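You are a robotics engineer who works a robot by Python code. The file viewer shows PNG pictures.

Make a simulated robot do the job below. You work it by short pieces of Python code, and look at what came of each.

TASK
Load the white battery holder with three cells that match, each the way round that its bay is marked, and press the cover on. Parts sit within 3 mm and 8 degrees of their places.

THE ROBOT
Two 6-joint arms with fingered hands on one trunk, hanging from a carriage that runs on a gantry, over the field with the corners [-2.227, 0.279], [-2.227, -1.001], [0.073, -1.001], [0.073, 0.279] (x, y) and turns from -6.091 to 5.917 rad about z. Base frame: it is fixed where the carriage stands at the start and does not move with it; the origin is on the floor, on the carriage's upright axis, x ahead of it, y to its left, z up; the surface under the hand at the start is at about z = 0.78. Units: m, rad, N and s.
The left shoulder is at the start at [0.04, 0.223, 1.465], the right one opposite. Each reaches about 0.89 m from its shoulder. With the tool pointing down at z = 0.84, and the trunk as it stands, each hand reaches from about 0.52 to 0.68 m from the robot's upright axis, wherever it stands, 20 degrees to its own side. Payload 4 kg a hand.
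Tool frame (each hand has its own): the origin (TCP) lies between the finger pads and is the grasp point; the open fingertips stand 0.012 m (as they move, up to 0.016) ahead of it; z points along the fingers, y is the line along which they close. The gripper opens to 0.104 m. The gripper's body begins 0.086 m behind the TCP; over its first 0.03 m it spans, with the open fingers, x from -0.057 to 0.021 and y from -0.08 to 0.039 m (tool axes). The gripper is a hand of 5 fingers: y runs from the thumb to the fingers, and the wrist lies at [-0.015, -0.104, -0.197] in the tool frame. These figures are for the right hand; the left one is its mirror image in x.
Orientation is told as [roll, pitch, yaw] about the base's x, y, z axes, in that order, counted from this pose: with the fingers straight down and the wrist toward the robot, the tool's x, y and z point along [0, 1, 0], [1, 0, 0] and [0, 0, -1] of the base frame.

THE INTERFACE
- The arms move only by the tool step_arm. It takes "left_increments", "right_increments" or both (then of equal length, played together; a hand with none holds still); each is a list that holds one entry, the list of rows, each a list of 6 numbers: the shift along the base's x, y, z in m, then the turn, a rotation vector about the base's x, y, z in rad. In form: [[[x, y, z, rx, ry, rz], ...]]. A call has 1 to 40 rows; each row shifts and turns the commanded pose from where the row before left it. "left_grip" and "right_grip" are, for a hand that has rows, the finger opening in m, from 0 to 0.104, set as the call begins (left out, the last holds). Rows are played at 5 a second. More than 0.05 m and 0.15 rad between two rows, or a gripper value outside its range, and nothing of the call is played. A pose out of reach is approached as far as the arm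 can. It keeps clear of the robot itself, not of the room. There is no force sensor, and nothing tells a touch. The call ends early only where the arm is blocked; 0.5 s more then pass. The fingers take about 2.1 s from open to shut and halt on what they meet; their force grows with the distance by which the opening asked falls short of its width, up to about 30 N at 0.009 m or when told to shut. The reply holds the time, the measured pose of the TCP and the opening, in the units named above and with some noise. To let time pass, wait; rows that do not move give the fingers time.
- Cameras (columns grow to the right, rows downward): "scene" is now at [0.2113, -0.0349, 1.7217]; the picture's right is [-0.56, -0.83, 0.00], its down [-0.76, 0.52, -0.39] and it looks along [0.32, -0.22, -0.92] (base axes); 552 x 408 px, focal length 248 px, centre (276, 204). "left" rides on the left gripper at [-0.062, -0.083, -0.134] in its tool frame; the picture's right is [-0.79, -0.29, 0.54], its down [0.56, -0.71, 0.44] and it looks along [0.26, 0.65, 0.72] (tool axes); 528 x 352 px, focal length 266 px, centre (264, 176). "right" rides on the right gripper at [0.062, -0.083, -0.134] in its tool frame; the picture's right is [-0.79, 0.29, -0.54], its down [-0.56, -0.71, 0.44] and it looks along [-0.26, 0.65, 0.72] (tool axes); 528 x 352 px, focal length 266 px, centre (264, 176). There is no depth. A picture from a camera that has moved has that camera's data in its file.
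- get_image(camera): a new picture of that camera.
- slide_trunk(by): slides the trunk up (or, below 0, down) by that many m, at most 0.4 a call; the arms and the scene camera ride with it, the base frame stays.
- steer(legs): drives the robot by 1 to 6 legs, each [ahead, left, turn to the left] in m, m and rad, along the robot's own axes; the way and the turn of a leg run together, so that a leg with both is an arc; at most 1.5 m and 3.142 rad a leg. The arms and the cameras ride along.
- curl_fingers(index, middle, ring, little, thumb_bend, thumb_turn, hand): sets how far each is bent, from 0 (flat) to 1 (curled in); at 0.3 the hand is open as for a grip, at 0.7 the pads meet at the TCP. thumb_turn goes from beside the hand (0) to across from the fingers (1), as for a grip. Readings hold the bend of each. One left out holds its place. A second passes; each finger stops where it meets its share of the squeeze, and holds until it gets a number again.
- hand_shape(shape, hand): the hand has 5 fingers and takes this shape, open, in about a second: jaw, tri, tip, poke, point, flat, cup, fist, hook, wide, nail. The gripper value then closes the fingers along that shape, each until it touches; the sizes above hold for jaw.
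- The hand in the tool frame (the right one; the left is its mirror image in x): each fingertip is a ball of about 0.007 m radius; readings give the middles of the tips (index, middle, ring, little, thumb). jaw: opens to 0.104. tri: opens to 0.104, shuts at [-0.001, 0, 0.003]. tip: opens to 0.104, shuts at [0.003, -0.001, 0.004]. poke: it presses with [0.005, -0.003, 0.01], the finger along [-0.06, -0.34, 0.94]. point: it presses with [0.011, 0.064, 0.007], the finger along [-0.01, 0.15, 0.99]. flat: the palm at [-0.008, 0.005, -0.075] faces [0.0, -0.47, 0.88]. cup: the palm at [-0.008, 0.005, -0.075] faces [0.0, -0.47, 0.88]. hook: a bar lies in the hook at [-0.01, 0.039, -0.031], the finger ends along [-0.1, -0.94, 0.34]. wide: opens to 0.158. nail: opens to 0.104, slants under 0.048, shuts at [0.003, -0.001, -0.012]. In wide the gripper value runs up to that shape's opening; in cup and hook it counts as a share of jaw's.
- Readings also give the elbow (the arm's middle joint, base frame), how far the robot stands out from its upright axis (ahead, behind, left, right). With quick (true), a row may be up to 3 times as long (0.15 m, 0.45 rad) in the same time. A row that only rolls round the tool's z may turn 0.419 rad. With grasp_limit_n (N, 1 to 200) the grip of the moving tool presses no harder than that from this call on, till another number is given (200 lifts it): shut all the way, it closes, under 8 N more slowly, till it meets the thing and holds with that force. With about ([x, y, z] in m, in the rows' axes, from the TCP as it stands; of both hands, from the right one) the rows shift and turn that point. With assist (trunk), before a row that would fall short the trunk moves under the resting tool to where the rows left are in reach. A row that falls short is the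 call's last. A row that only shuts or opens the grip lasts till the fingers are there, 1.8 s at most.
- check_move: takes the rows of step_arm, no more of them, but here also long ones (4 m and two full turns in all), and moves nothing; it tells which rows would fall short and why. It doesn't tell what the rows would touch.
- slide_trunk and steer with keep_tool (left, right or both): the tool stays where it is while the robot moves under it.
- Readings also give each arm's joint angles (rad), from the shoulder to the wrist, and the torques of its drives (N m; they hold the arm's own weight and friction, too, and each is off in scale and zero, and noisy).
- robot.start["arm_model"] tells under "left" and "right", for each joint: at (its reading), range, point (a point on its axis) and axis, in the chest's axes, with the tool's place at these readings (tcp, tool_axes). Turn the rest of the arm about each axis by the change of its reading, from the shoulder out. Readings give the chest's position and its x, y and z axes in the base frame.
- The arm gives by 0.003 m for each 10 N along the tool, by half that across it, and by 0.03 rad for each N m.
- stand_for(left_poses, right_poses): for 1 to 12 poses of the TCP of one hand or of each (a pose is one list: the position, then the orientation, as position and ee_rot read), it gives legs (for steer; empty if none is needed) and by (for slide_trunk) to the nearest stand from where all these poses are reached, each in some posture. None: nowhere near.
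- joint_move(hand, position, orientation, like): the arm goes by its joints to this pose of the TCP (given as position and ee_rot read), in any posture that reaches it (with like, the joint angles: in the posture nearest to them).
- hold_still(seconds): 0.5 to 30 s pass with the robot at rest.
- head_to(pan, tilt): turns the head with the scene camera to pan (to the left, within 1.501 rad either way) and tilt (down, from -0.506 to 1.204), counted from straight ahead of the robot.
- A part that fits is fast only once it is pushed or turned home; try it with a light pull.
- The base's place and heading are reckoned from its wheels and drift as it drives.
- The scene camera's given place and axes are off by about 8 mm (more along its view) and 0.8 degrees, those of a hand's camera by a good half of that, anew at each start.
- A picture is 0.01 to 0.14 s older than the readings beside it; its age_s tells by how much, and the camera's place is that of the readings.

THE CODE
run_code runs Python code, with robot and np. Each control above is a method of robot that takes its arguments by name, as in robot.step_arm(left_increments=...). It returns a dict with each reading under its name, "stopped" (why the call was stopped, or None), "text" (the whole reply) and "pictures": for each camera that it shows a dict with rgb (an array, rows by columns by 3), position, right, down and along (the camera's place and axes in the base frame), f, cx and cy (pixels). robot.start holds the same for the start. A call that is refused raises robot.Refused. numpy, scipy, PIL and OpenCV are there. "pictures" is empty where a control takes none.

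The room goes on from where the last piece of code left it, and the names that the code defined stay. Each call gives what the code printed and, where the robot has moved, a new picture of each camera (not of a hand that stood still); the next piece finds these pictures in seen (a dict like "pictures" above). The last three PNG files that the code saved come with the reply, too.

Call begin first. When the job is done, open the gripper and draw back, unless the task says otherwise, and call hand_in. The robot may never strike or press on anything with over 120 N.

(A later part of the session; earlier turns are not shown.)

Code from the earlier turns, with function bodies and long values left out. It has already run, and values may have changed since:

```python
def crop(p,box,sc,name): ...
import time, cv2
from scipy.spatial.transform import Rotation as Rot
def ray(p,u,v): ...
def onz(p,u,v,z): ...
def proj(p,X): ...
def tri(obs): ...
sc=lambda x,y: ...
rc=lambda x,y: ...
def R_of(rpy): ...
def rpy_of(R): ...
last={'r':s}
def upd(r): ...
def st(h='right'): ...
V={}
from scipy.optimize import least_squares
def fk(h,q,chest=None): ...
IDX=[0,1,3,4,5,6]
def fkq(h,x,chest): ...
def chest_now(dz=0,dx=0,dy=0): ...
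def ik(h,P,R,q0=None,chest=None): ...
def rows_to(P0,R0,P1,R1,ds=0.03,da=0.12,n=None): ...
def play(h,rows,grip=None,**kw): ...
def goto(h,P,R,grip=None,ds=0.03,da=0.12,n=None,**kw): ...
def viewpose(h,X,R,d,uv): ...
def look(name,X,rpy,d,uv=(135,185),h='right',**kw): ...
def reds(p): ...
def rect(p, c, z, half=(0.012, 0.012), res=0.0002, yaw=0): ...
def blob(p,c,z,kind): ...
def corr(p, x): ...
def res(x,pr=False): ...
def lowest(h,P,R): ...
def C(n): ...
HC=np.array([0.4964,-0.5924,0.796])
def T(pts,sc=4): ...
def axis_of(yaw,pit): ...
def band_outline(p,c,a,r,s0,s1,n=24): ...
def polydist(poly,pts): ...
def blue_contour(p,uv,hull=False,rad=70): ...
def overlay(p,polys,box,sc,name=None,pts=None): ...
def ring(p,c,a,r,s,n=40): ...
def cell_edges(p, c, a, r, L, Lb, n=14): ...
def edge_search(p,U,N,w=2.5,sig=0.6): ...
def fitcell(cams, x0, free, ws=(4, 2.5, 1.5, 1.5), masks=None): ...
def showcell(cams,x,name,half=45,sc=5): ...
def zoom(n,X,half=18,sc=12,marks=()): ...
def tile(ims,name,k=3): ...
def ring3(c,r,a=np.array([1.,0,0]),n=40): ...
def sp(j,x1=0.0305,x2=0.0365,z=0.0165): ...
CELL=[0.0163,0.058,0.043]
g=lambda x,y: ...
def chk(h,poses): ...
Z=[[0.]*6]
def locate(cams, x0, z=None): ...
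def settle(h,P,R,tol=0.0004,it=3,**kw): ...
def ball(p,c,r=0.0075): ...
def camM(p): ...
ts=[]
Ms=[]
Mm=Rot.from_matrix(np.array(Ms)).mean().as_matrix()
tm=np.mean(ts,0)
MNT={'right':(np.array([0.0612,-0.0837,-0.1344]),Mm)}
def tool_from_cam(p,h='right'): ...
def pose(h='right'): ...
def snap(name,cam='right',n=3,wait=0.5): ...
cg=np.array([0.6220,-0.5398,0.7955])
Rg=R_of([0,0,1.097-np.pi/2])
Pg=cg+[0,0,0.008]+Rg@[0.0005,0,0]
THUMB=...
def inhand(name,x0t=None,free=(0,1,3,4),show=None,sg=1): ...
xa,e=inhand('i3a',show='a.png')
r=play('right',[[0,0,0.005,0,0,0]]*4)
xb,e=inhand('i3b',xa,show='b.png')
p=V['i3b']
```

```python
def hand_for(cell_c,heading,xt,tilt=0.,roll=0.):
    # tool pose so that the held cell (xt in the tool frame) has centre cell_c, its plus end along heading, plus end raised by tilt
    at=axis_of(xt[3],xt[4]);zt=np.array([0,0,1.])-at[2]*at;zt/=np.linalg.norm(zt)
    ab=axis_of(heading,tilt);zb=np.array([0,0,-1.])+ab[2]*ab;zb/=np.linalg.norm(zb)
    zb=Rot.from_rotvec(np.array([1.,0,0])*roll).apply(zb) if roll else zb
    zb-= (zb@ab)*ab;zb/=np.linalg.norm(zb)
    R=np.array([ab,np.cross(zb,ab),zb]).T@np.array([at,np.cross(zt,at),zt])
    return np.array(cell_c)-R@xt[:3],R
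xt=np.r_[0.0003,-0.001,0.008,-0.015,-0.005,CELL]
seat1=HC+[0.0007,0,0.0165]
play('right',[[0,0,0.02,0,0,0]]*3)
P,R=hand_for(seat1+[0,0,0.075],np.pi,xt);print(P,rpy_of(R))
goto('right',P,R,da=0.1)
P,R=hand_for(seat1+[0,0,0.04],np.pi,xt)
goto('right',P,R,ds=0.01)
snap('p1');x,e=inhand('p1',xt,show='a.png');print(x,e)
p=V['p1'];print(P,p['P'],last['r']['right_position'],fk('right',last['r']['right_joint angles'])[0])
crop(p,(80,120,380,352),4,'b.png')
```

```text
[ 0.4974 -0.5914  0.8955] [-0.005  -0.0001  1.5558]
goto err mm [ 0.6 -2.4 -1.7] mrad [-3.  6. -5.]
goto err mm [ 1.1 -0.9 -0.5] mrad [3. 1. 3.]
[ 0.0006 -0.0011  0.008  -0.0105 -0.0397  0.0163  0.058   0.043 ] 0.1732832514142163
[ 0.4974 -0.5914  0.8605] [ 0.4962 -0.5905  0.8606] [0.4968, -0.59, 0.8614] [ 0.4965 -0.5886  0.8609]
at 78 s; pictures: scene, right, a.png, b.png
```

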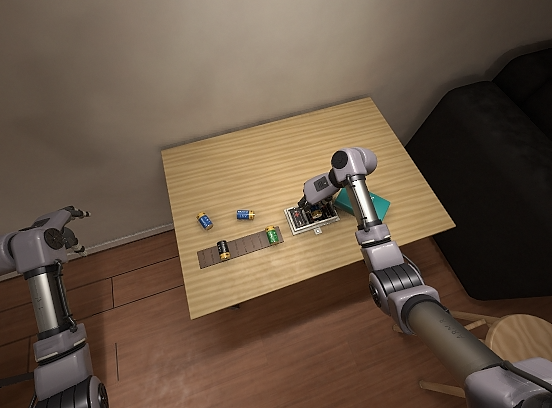

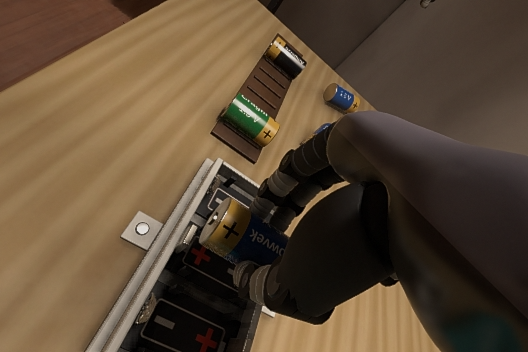

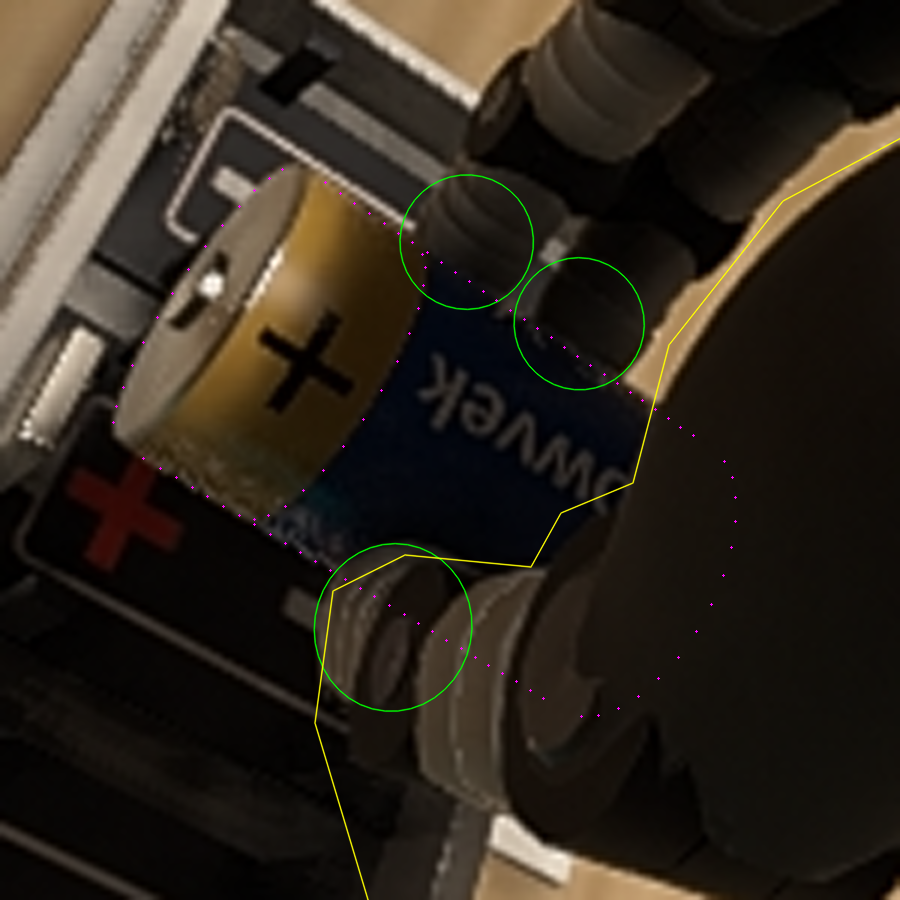

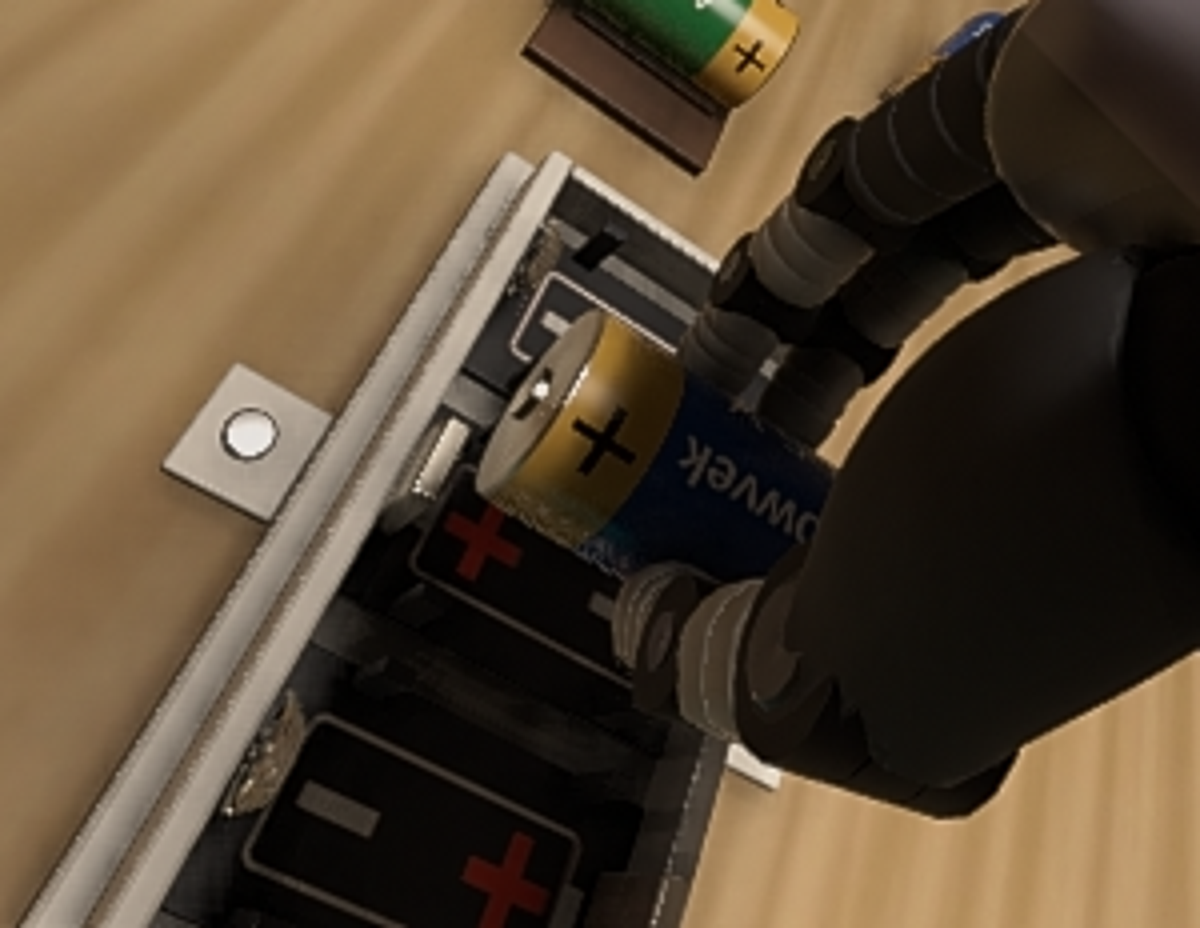

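```python
def segs_holder(g):
    a,b,dl,dw,tx,ty,tz,fx,fy,fz,wx,wy,wz,ix,iy=g;S=[]
    for j in range(3):
        sg=-1 if j==1 else 1;y=50-50.05*j+0.05
        c=np.array([sg*15.,y,0])
        pts=[(a,b),(a,-b),(b,-b),(b,-a),(-b,-a),(-b,-b),(-a,-b),(-a,b),(-b,b),(-b,a),(b,a),(b,b)]
        for i in range(12): S.append((c+[*pts[i],0],c+[*pts[(i+1)%12],0],1 if i%3==0 else 2))
        c=np.array([-sg*17.3,y,0]);pts=[(dl,dw),(dl,-dw),(-dl,-dw),(-dl,dw)]
        for i in range(4): S.append((c+[*pts[i],0],c+[*pts[(i+1)%4],0],1 if i%2==0 else 5))
    for sg in(1,-1):
        S+=[((sg*tx,-ty,tz),(sg*tx,ty,tz),8),((sg*tx,ty,tz),(sg*56,ty,tz),5),((sg*tx,-ty,tz),(sg*56,-ty,tz),5)]
        S+=[((sg*fx,-fy,fz),(sg*fx,fy,fz),20),((-fx,sg*fy,fz),(fx,sg*fy,fz),10)]
        S+=[((sg*wx,-wy,wz),(sg*wx,wy,wz),20),((-wx,sg*wy,wz),(wx,sg*wy,wz),10)]
        S+=[((sg*ix,-iy,wz),(sg*ix,iy,wz),20),((-ix,sg*iy,wz),(ix,sg*iy,wz),10)]
    X=[];D=[]
    for A,B,n in S:
        A=np.array(A,float);B=np.array(B,float)
        for t in (np.arange(n)+.5)/n*0.8+0.1: X.append(A+t*(B-A));D.append((B-A)/np.linalg.norm(B-A))
    return np.array(X)/1000,np.array(D)
def pn(p,X,D):
    U=proj(p,X);tg=proj(p,X+0.001*D)-U;tg/=np.linalg.norm(tg,axis=1)[:,None]+1e-9
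    return U,np.stack([-tg[:,1],tg[:,0]],1)
g=np.array([7.6,2,7.3,1.8,71.5,11.5,-12.6,49,87.5,-5.5,42,80.5,13.6,37.3,77.5]);g0=g.copy()
vs=['h0','h1','h2','h3','h4','h5','h6','h8','h9','h10']
for w in (2,1.5,1.2):
    X,D=segs_holder(g);T_=[]
    for n in vs:
        p=C(n);U,N=pn(p,X+HC,D);Q,ok=edge_search(p,U,N,w);T_.append((p,Q,N,ok))
    def f(g):
        X,D=segs_holder(g);return np.concatenate([((proj(p,X+HC)-Q)*N).sum(1)[ok] for p,Q,N,ok in T_]+[(g-g0)*0.2])
    o=least_squares(f,g,loss='cauchy',f_scale=0.4);g=o.x;print(g.round(2),np.median(np.abs(o.fun)))
HG=g.copy();HXs,HDs=segs_holder(HG)
overlay(C('h8'),[],np.array([20,70,230,320]),5,'a.png',pts=proj(C('h8'),HXs+HC));
```

```text
[  8.12   2.08   6.9    1.94  71.75  11.66 -12.52  49.69  87.71  -5.9
  42.33  80.64  13.07  37.34  77.41] 0.14967475305231348
[  8.18   2.08   6.85   1.95  71.78  11.66 -12.52  49.76  87.68  -5.83
  42.36  80.65  13.03  37.34  77.4 ] 0.1282096392275508
[  8.17   2.09   6.84   1.95  71.78  11.66 -12.51  49.78  87.69  -5.8
  42.38  80.66  13.    37.35  77.4 ] 0.09062164077046779
at 78 s; pictures: a.png
```

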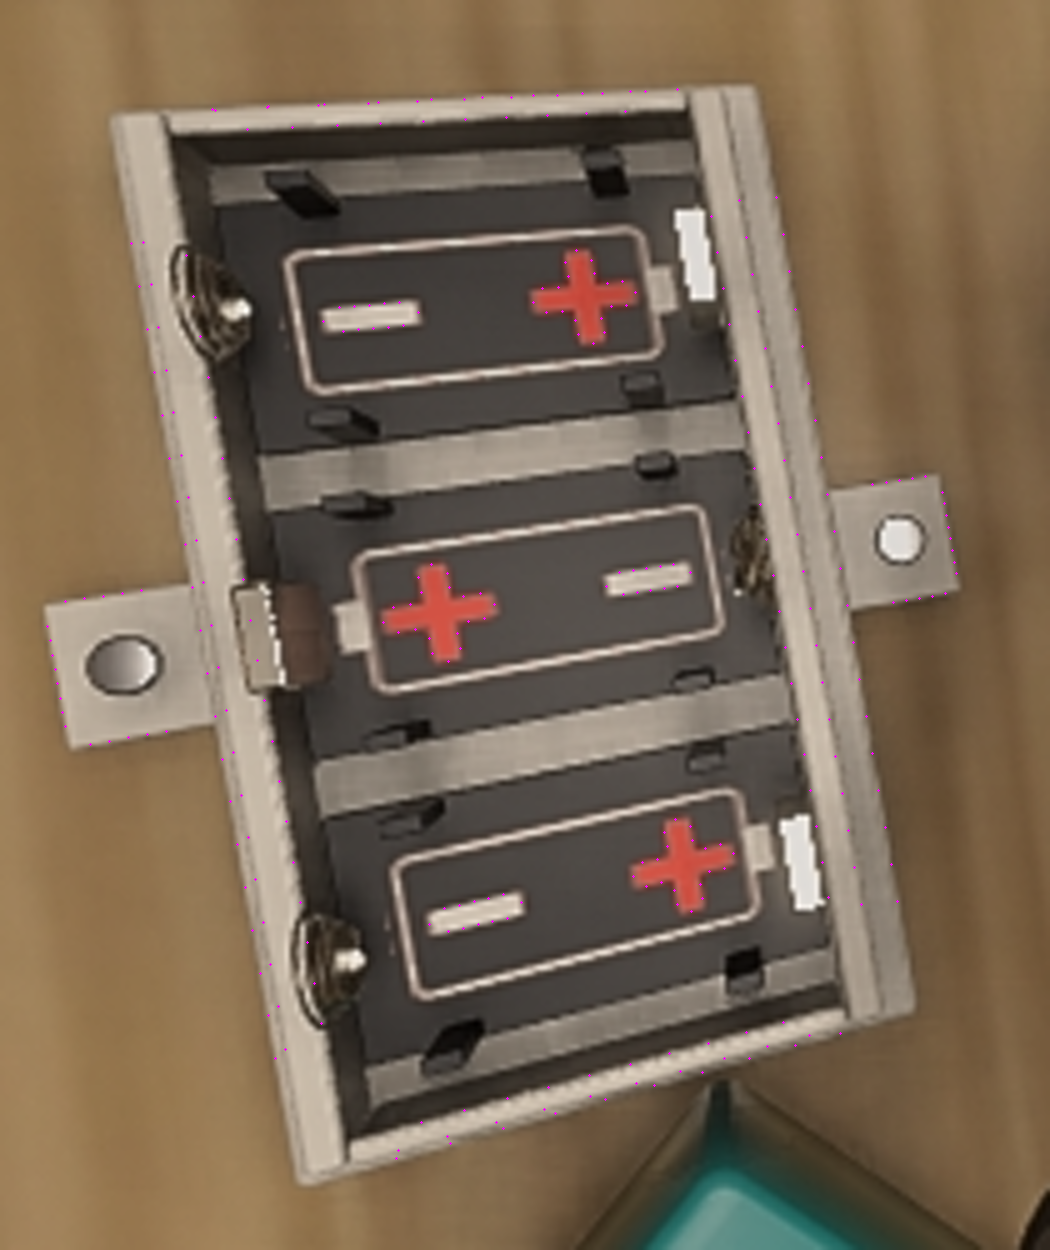

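```python
HANDP=np.array([[196,238],[222,194],[247,200],[258,178],[283,150],[335,118],[370,105],[528,140],[528,352],[395,352],[390,290],[335,315],[322,328],[240,306],[230,288],[232,262]],np.float32)[:,None,:]
HY={'yaw':0.0}
def holderR(): return Rot.from_euler('z',HY['yaw']).as_matrix()
def reg(name,show=None,poly=None,sig=(0.0015,0.002),ws=(4,2.5,1.5,1.2),x0=None,sel=None):
    # returns the camera, corrected so that the holder sits at HC
    p=C(name) if isinstance(name,str) else name
    poly=HANDP if poly is None else poly
    Rh=holderR();X=HXs@Rh.T+HC;D=HDs@Rh.T
    if sel is not None: X,D=X[sel],D[sel]
    x=np.zeros(6) if x0 is None else np.array(x0)
    def cam(x):
        q=dict(p);Rr=Rot.from_rotvec(x[3:]).as_matrix();q['position']=p['position']+x[:3]
        for k in['right','down','along']: q[k]=Rr@p[k]
        if 'P' in p: q['R']=Rr@p['R'];q['P']=q['position']+Rr@(p['P']-p['position'])
        return q
    for w in ws:
        U,N=pn(cam(x),X,D);Q,ok=edge_search(p,U,N,w)
        ok&=np.array([cv2.pointPolygonTest(poly,(float(u),float(v)),True)<-2 for u,v in U])
        f=lambda x:np.r_[((proj(cam(x),X)-Q)*N).sum(1)[ok],x[:3]/sig[0]*0.5,x[3:]/sig[1]*0.5]
        o=least_squares(f,x,x_scale=0.001,loss='cauchy',f_scale=0.4);x=o.x
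    q=cam(x);q['regx']=x;q['regerr']=(float(np.median(np.abs(o.fun))),int(ok.sum()))
    if show:
        U=proj(q,X)[ok];lo=np.clip(U.min(0)-12,0,None).astype(int);hi=np.minimum(U.max(0)+12,[528,352]).astype(int)
        overlay(q,[],np.r_[lo,hi],max(2,min(5,int(1200/max(hi-lo)))),show,pts=U)
    return q
def cellstate(name,xt,seat,show=None,**kw):
    q=reg(name,show,**kw);P,R=q['P'],q['R']
    c=P+R@xt[:3];a=R@axis_of(xt[3],xt[4]);Rh=holderR()
    print(name,'reg',(q['regx']*1000).round(1),q['regerr'],'| cell-seat mm',(Rh.T@(c-seat)*1000).round(1),'axis',(Rh.T@a).round(3))
    return c,a,q
c,a,q=cellstate('p1',xt,seat1,'a.png')
```

```text
p1 reg [-0.4  0.2  0.2  0.1  4.9 -2.6] (0.154638225695577, 148) | cell-seat mm [-2.1  0.9 40. ] axis [-1.     0.006  0.004]
at 78 s; pictures: a.png
```

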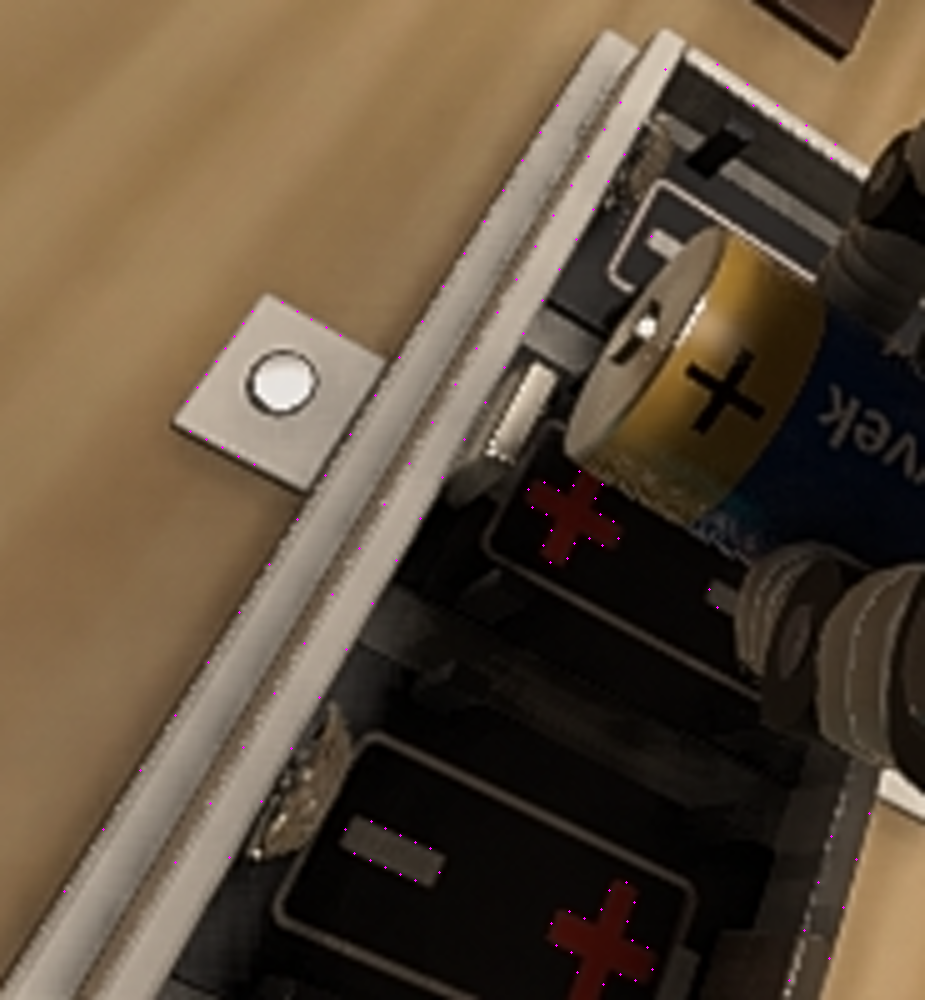

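```python
def servo(name,xt,seat,heading,dz,c,a,show=None,step=0.004,off=(0,0),rot=True):
    # shift the held cell from (c,a) to seat+dz
    d=seat+[off[0],off[1],dz]-c;ab=axis_of(heading+HY['yaw'],0);rv=np.cross(a,ab) if rot else np.zeros(3)
    n=max(1,int(np.ceil(np.linalg.norm(d)/step)))
    if n>1:
        rows=[[d[0],d[1],0,*rv]]+[[0,0,d[2]/n,0,0,0]]*n
    else: rows=[[*d,*rv]]
    play('right',[list(map(float,r_)) for r_ in rows])
    snap(name)
    x,e=inhand(name,xt,free=(0,1,3,4));print('   inhand',x[:5],round(e,2),'gap',last['r']['right_finger_gap'],'tq',last['r']['right_joint torques'])
    return cellstate(name,xt,seat,show)
xt=np.r_[0.0005,-0.0011,0.0075,-0.012,-0.005,CELL]
c,a,q=cellstate('p1',xt,seat1)
c,a,q=servo('p2',xt,seat1,np.pi,0.028,c,a)
c,a,q=servo('p3',xt,seat1,np.pi,0.025,c,a,'a.png')
crop(V['p3'],(150,160,300,310),7,'b.png')
```

```text
p1 reg [-0.4  0.2  0.2  0.1  4.9 -2.6] (0.154638225695577, 148) | cell-seat mm [-2.3  0.8 40.5] axis [-1.     0.009  0.004]
   inhand [ 0.0004 -0.0012  0.0075 -0.0314 -0.0344] 0.23 gap 0.0274 tq [18.03, 2.96, 1.0, 9.61, 0.2, -0.06, 0.22]
p2 reg [-0.2  0.1 -0.2  0.3  3.8 -3.5] (0.08407590605848411, 147) | cell-seat mm [ 1.9 -1.5 27.9] axis [-1.     0.001  0.003]
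   inhand [ 0.0004 -0.0012  0.0075 -0.0324 -0.03  ] 0.19 gap 0.0274 tq [18.22, 3.25, 1.24, 9.73, 0.24, -0.05, 0.2]
p3 reg [-0.1 -1.2 -0.9 -0.8  1.5 -3.9] (0.17703895119353422, 143) | cell-seat mm [ 0.   0.2 25.5] axis [-1.     0.001 -0.   ]
at 81 s; pictures: scene, right, a.png, b.png
```

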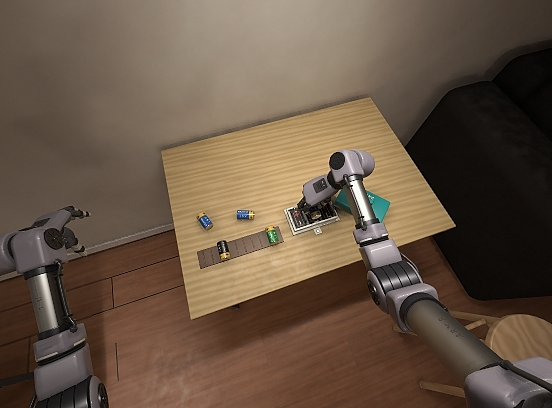

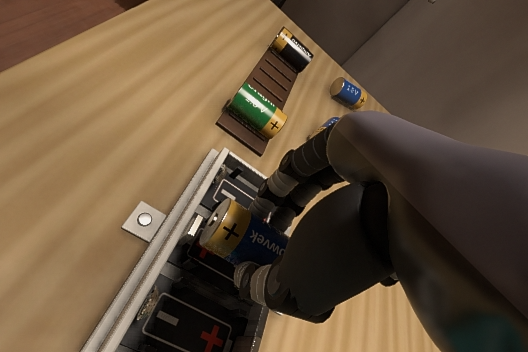

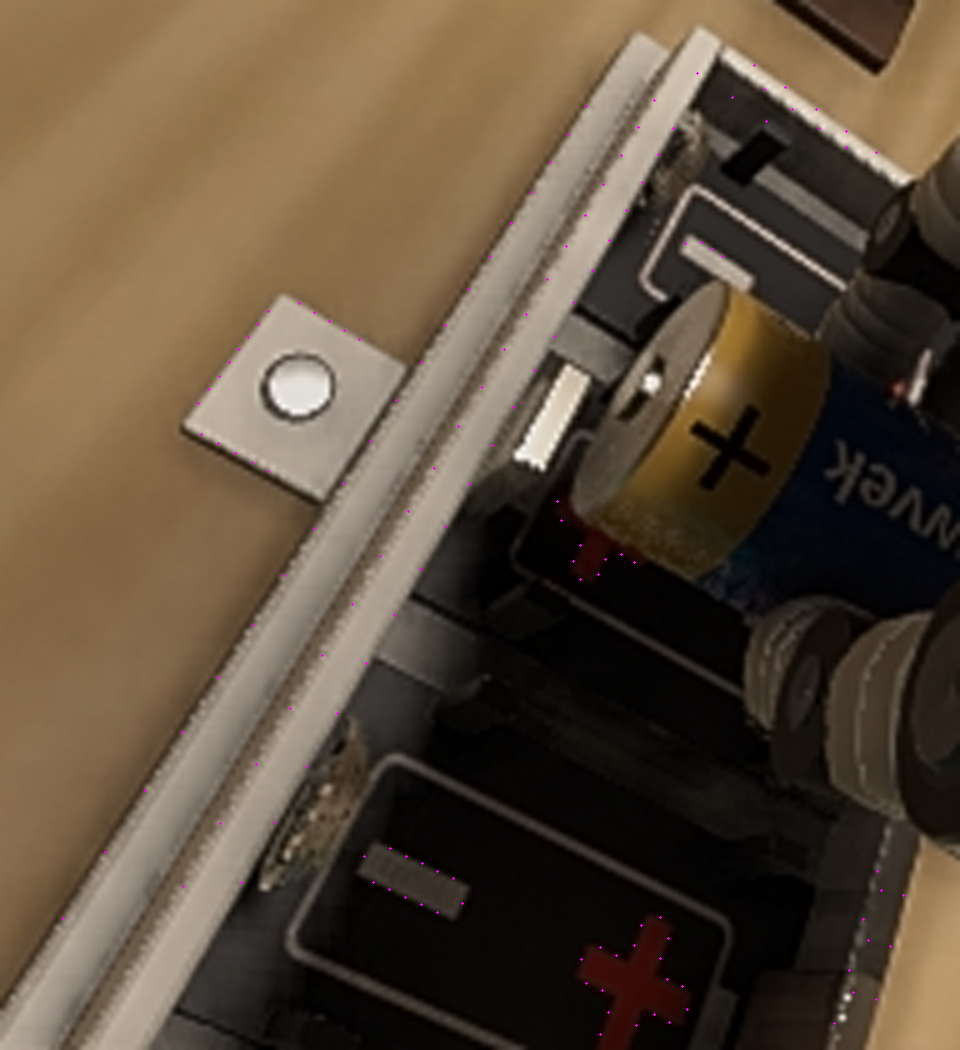

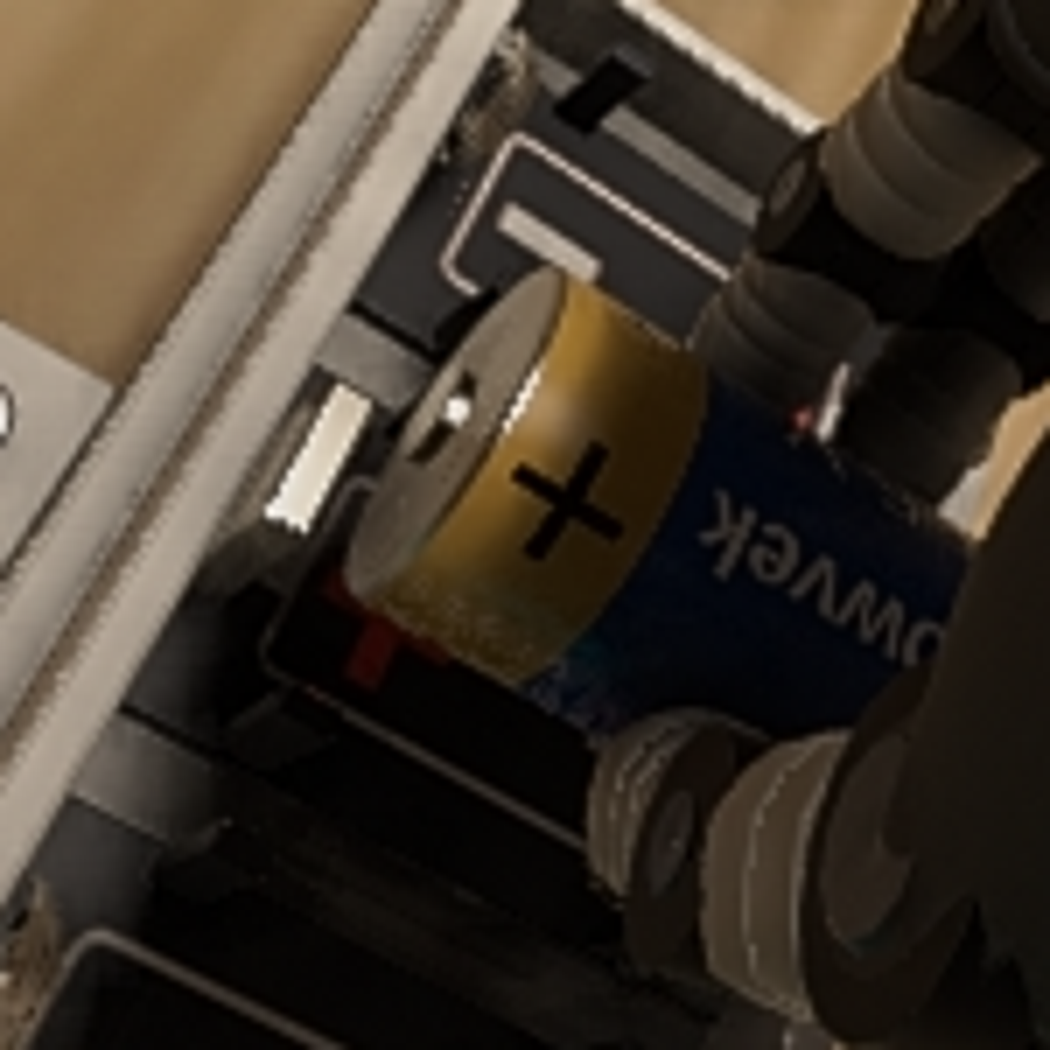

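```python
c,a,q=servo('p4',xt,seat1,np.pi,0.021,c,a,rot=False)
c,a,q=servo('p5',xt,seat1,np.pi,0.017,c,a,rot=False)
tile([overlay(V[n],[],np.array([160,170,290,300]),5) for n in ['p4','p5']],'b.png')
```

```text
inhand [ 0.0008 -0.0015  0.0075 -0.0108 -0.0392] 0.18 gap 0.0276 tq [17.85, 2.84, 1.13, 9.8, 0.2, -0.01, 0.22]
p4 reg [-0.9 -1.2 -0.9 -0.2  0.8 -4.5] (0.17521210138611376, 140) | cell-seat mm [-0.9 -0.5 21. ] axis [-1.     0.001 -0.   ]
   inhand [ 0.0008 -0.0016  0.0075 -0.0112 -0.0543] 0.19 gap 0.0279 tq [18.23, 3.8, 1.18, 9.85, 0.21, -0.06, 0.22]
p5 reg [-0.8 -0.5 -0.7 -0.2  1.3 -2.3] (0.16738696936897893, 141) | cell-seat mm [-0.5  1.  16.3] axis [-1.     0.001  0.   ]
at 84 s; pictures: scene, right, b.png
```

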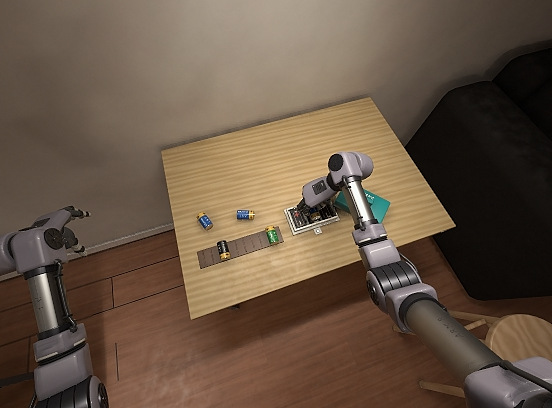

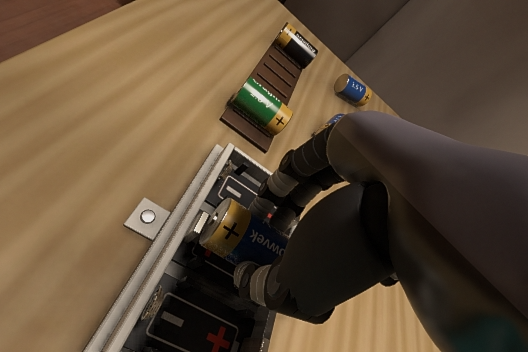

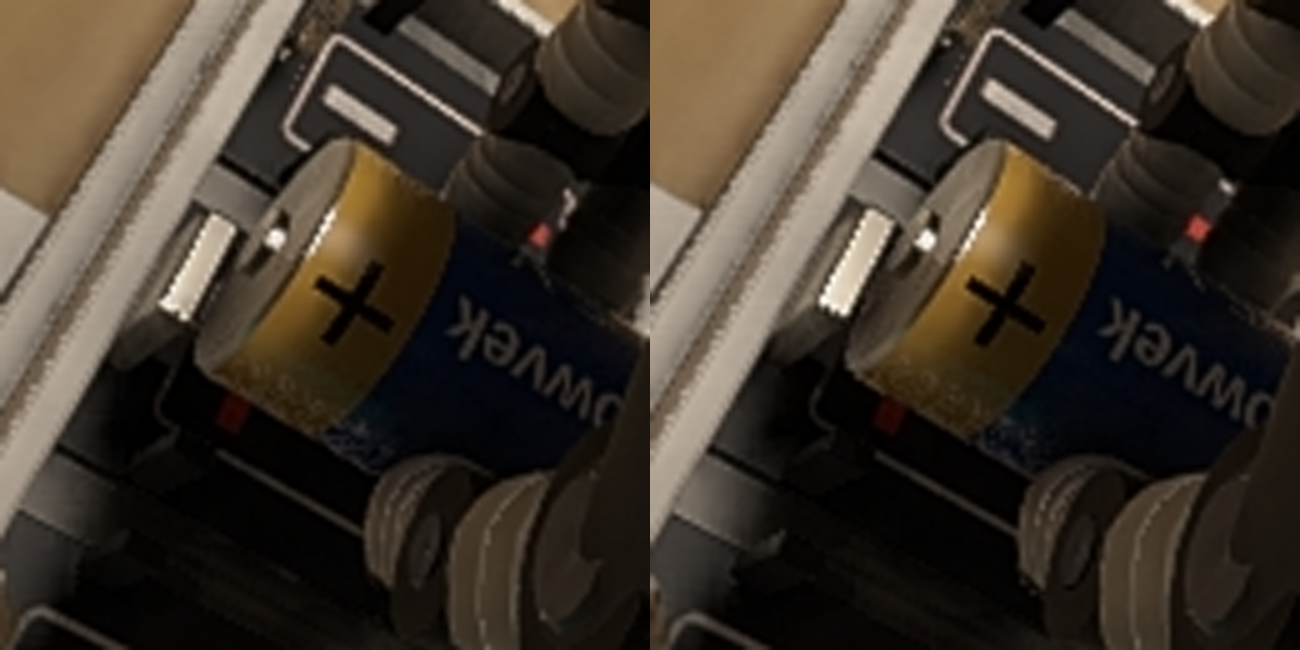

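```python
def down(name,xt,seat,dz,c,gain=0.6,off=(0,0)):
    d=seat+[off[0],off[1],dz]-c;d[:2]*=gain
    play('right',[list(map(float,[*(d/2),0,0,0]))]*2)
    snap(name)
    x,e=inhand(name,xt,free=(0,1,3,4));print('   cmd',(d*1000).round(1),'inhand',x[:5],round(e,2),'gap',last['r']['right_finger_gap'],'tq',last['r']['right_joint torques'])
    return cellstate(name,xt,seat)
c,a,q=down('p6',xt,seat1,0.012,c)
c,a,q=down('p7',xt,seat1,0.008,c)
c,a,q=down('p8',xt,seat1,0.004,c)
tile([overlay(V[n],[],np.array([170,170,290,300]),4) for n in ['p6','p7','p8']],'b.png')
```

```text
cmd [ 0.3 -0.6 -4.3] inhand [ 0.0009 -0.0016  0.0075 -0.0087 -0.0546] 0.19 gap 0.0279 tq [18.0, 3.31, 1.1, 9.79, 0.2, -0.08, 0.18]
p6 reg [-0.6 -0.2 -1.5  0.7  2.8 -2.7] (0.17839695201703362, 139) | cell-seat mm [ 0.4  0.4 12.1] axis [-1.     0.001  0.002]
   cmd [-0.3 -0.2 -4.1] inhand [ 0.0007 -0.0013  0.0075 -0.0208 -0.0542] 0.15 gap 0.0284 tq [16.75, 3.35, 1.11, 8.22, 0.0, 0.06, 0.2]
p7 reg [ 0.6 -0.4 -0.1  0.3  1.1 -3.9] (0.16573945684536912, 137) | cell-seat mm [0.5 0.3 9.1] axis [-1.     0.001  0.002]
   cmd [-0.3 -0.2 -5.1] inhand [ 0.0005 -0.0008  0.0075 -0.0159 -0.067 ] 0.18 gap 0.029 tq [15.43, 3.33, 1.36, 7.84, -0.21, 0.07, 0.18]
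p8 reg [ 0.1 -0.8 -1.1  0.1  2.5 -2.1] (0.1609158364804577, 136) | cell-seat mm [ 0.5 -0.1  5.2] axis [-1.     0.001  0.001]
at 88 s; pictures: scene, right, b.png
```

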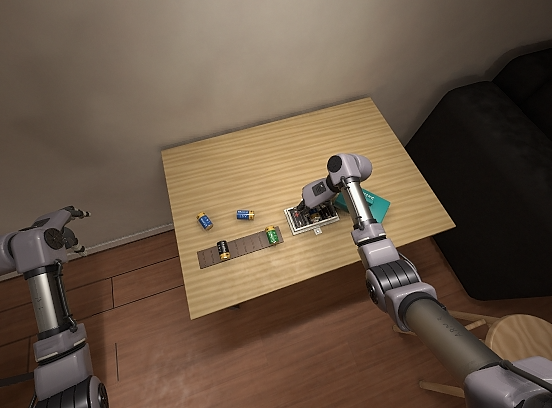

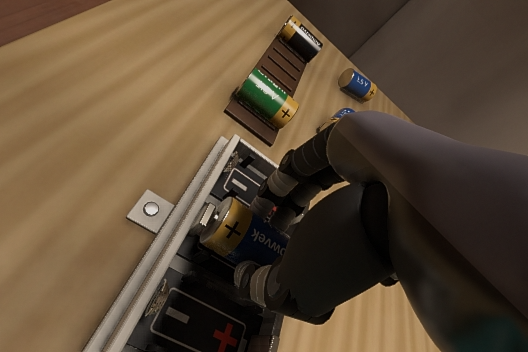

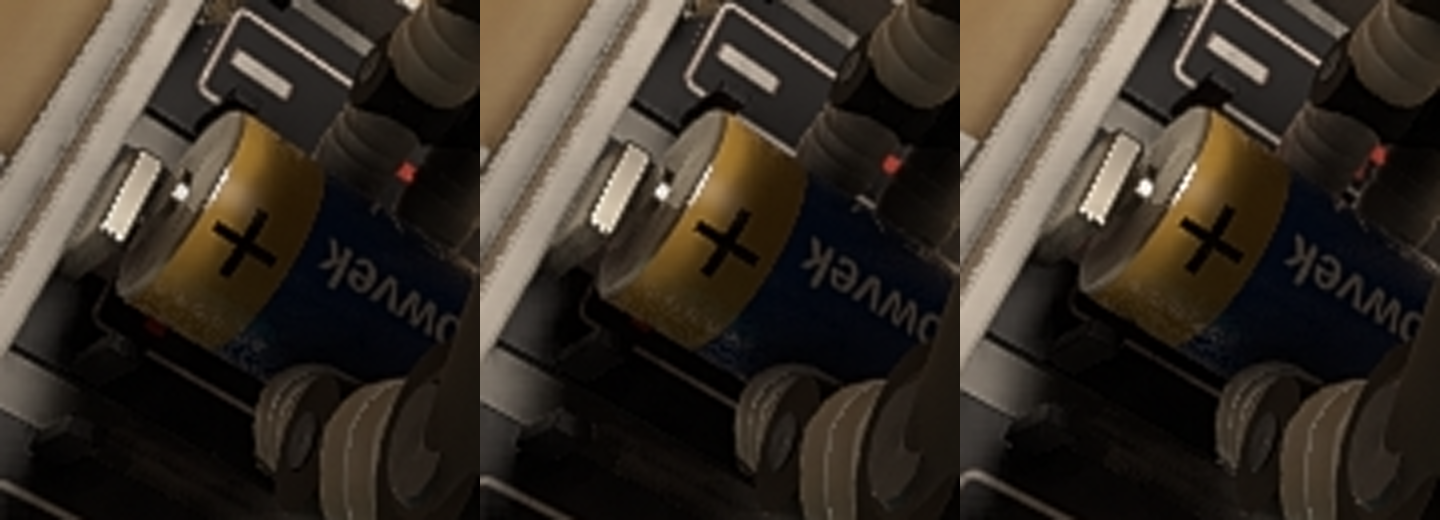

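```python
def jac(h,q):
    q=np.array(q,float);P0,R0,_=fk(h,q);J=np.zeros((6,6))
    for k,i in enumerate(IDX):
        d=q.copy();d[i]+=1e-4;P,R,_=fk(h,d);J[:3,k]=(P-P0)/1e-4;J[3:,k]=Rot.from_matrix(R@R0.T).as_rotvec()/1e-4
    return J
def force(r,r0,h='right'):
    dt=(np.array(r[h+'_joint torques'])-np.array(r0[h+'_joint torques']))[IDX]
    J=jac(h,r[h+'_joint angles'])[:3];w=1/np.array([.3,.4,.2,.05,.05,.04])
    return -np.linalg.lstsq(J.T*w[:,None],dt*w,rcond=None)[0]
for n in ['p2','p3','p5','p6','p7','p8']: print(n,force(V[n]['r'],V['p4']['r']).round(1))
c,a,q=down('p9',xt,seat1,0.002,c);print(force(last['r'],V['p4']['r']).round(1));print(np.array(last['r']['right_fingertips'])[[0,1,4]]*1000)
tile([overlay(V[n],[],np.array([170,170,290,300]),5) for n in ['p8','p9']],'b.png')
```

```text
p2 [ 0.2  0.  -0.1]
p3 [ 0.1  0.  -0.5]
p5 [ 0.2  0.3 -0.9]
p6 [ 0.2  0.2 -0.4]
p7 [-0.1  0.1  3.8]
p8 [-0.   0.5  5.9]
   cmd [-0.3  0.1 -3.2] inhand [ 0.0005 -0.0008  0.0075 -0.013  -0.0838] 0.19 gap 0.029 tq [15.26, 4.21, 1.08, 7.36, -0.65, -0.1, 0.13]
p9 reg [-0.5 -0.5 -0.8  0.6  5.  -1.3] (0.16853478171105155, 134) | cell-seat mm [ 0.6 -0.1  2.3] axis [-1.    -0.     0.003]
[0.6 2.2 6.2]
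[[  7.1  20.    3.6]
 [ -9.8  19.8   4.3]
 [  0.5 -21.6   1.6]]
at 89 s; pictures: scene, b.png
```

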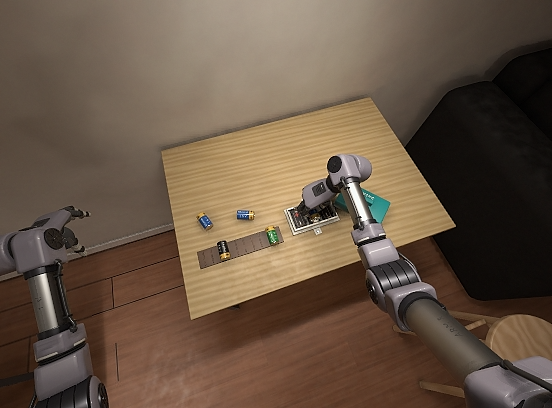

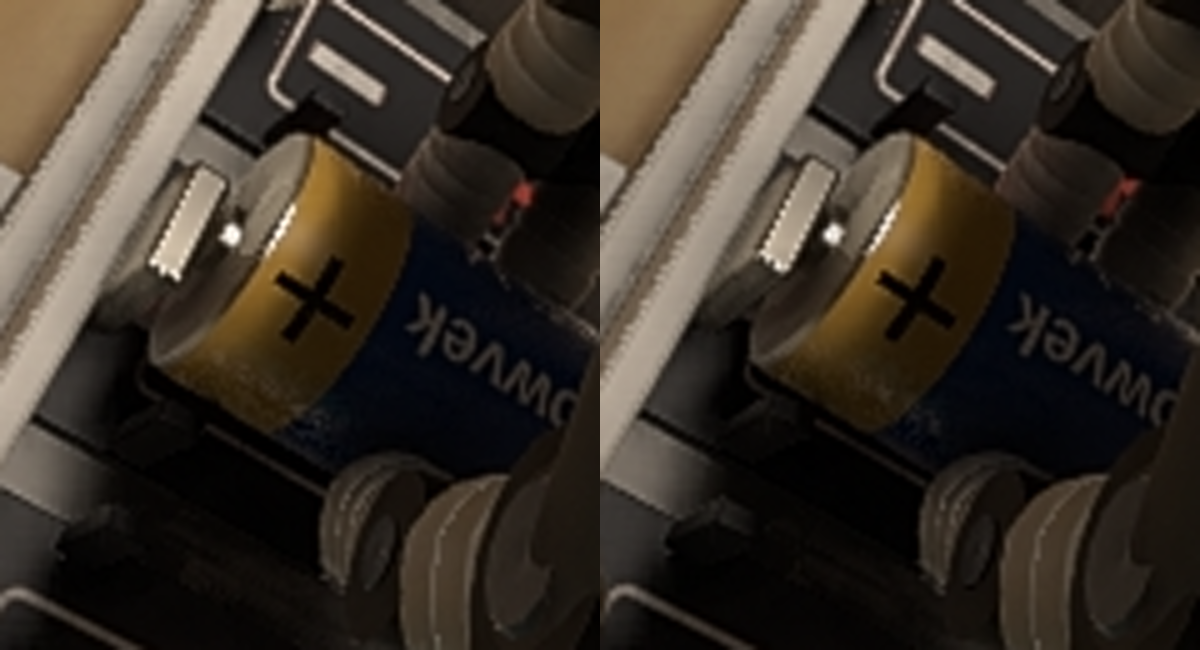

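```python
ref=V['p4']['r']
def push(name,dz,xt,seat,dxy=(0,0)):
    play('right',[[float(dxy[0]),float(dxy[1]),-dz,0,0,0]]);snap(name)
    x,e=inhand(name,xt,free=(0,1,3,4));F=force(last['r'],ref)
    print('   F',F.round(1),'inhand',x[:5],round(e,2),'gap',last['r']['right_finger_gap'],(np.array(last['r']['right_fingertips'])[[0,1,4],1:]*1000).ravel())
    cellstate(name,xt,seat);return F
for i in range(4):
    F=push('p1%d'%i,0.002,xt,seat1)
    if F[2]>11: break
tile([overlay(V[n],[],np.array([170,170,290,300]),5) for n in ['p9','p1%d'%i]],'b.png')
```

```text
F [0.2 0.3 6.7] inhand [ 0.0006 -0.0006  0.0075 -0.0189 -0.077 ] 0.22 gap 0.029 [ 20.    3.6  19.8   4.3 -21.6   1.6]
p10 reg [ 0.  -0.1 -1.   0.   1.  -3.1] (0.18188748080345984, 134) | cell-seat mm [0.6 0.1 0.9] axis [-1.     0.001 -0.001]
   F [1.5 1.1 6.6] inhand [ 0.0006 -0.0007  0.0075 -0.0111 -0.1007] 0.2 gap 0.029 [ 20.    3.6  19.8   4.3 -21.6   1.6]
p11 reg [-0.4  0.2 -0.9 -0.1  5.2 -3.7] (0.17036316885434866, 133) | cell-seat mm [ 0.5 -0.   0.1] axis [-1.     0.001  0.   ]
   F [-0.3  0.6  9.2] inhand [ 0.0005 -0.0007  0.0075 -0.0005 -0.0517] 0.28 gap 0.0291 [ 20.    3.6  19.8   4.3 -21.6   1.6]
p12 reg [-0.1 -0.5  0.1 -0.2  1.3 -1.1] (0.16660700901948639, 131) | cell-seat mm [ 0.6  0.  -1.7] axis [-1.     0.    -0.001]
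   F [-0.5  0.5 13.5] inhand [ 0.0004 -0.0006  0.0075 -0.0005 -0.0569] 0.25 gap 0.0292 [ 20.    3.6  19.8   4.3 -21.6   1.6]
p13 reg [ 0.9 -1.2 -0.5  0.4  1.4 -2.1] (0.1720078524031948, 135) | cell-seat mm [ 0.7  0.2 -2.1] axis [-1.    -0.001 -0.006]
at 93 s; pictures: scene, right, b.png
```

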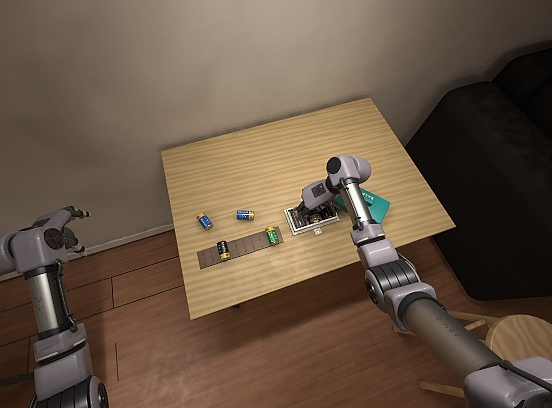

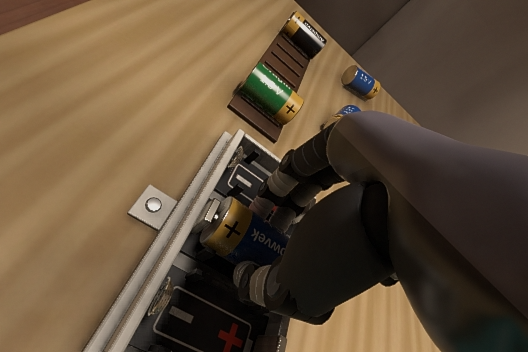

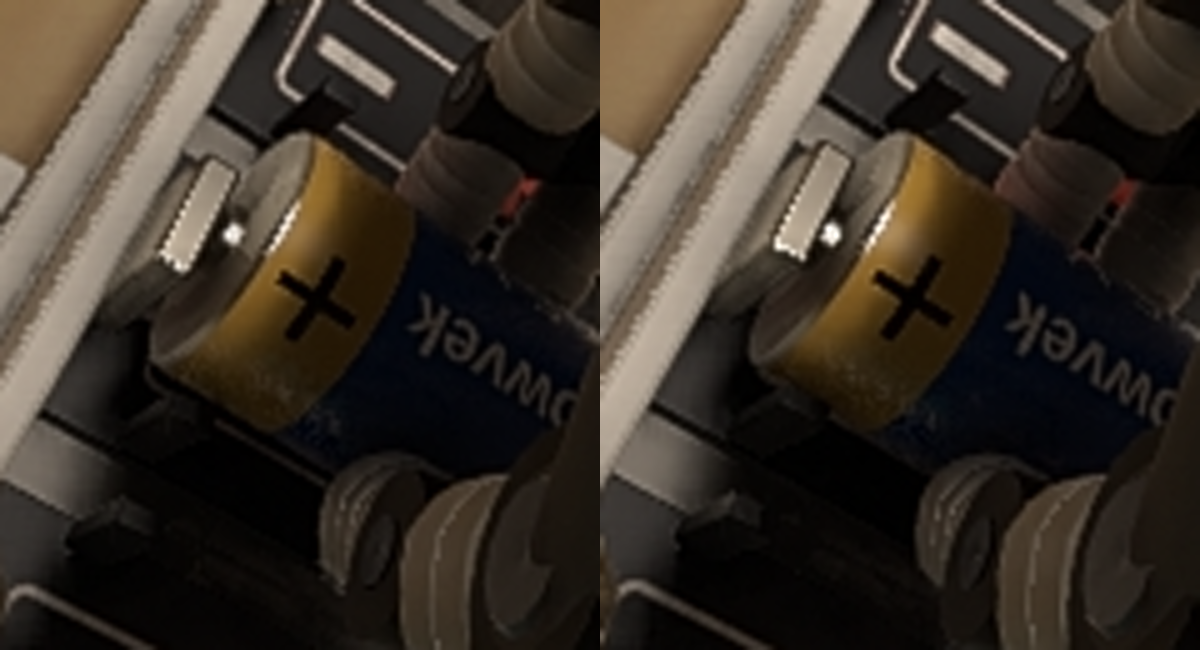

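```python
play('right',[[0,0,0.0025,0,0,0]]);print(force(last['r'],ref))
for g_ in [0.033,0.037]:
    r=play('right',Z,grip=g_);r=upd(robot.hold_still(seconds=0.5));print(g_,r['right_finger_gap'],(np.array(r['right_fingertips'])[[0,1,4]]*1000).ravel(),force(r,ref).round(1))
play('right',[[0,0,0.005,0,0,0]]*4+[[0,0,0.02,0,0,0]]*2)
look('m1',HC,(0,0.45,0.8),0.26,(130,190),grip=0.055)
look('m2',HC,(0,0.0,0.0),0.26,(140,180))
tile([overlay(V[n],[],np.array([20,70,260,320]),3) for n in ['m1','m2']],'b.png')
```

```text
[1.7123 0.5384 6.3558]
0.033 0.032 [  6.8  23.1   4.  -10.   22.1   4.1   0.5 -25.5   2.8] [0.1 0.4 0.5]
0.037 0.0378 [  7.6  26.5   3.9 -10.1  25.9   3.9  -0.1 -26.6   3. ] [0.3 0.  1.1]
goto err mm [-1.7 -2.6 -0.6] mrad [-5. -8.  1.]
m1 [0. 0. 0.] [ 0.5739 -0.6378  0.8983]
goto err mm [-3.1  3.7  3.1] mrad [3. 6. 3.]
m2 [0. 0. 0.] [ 0.4607 -0.678   0.8925]
at 104 s; pictures: scene, right, b.png
```

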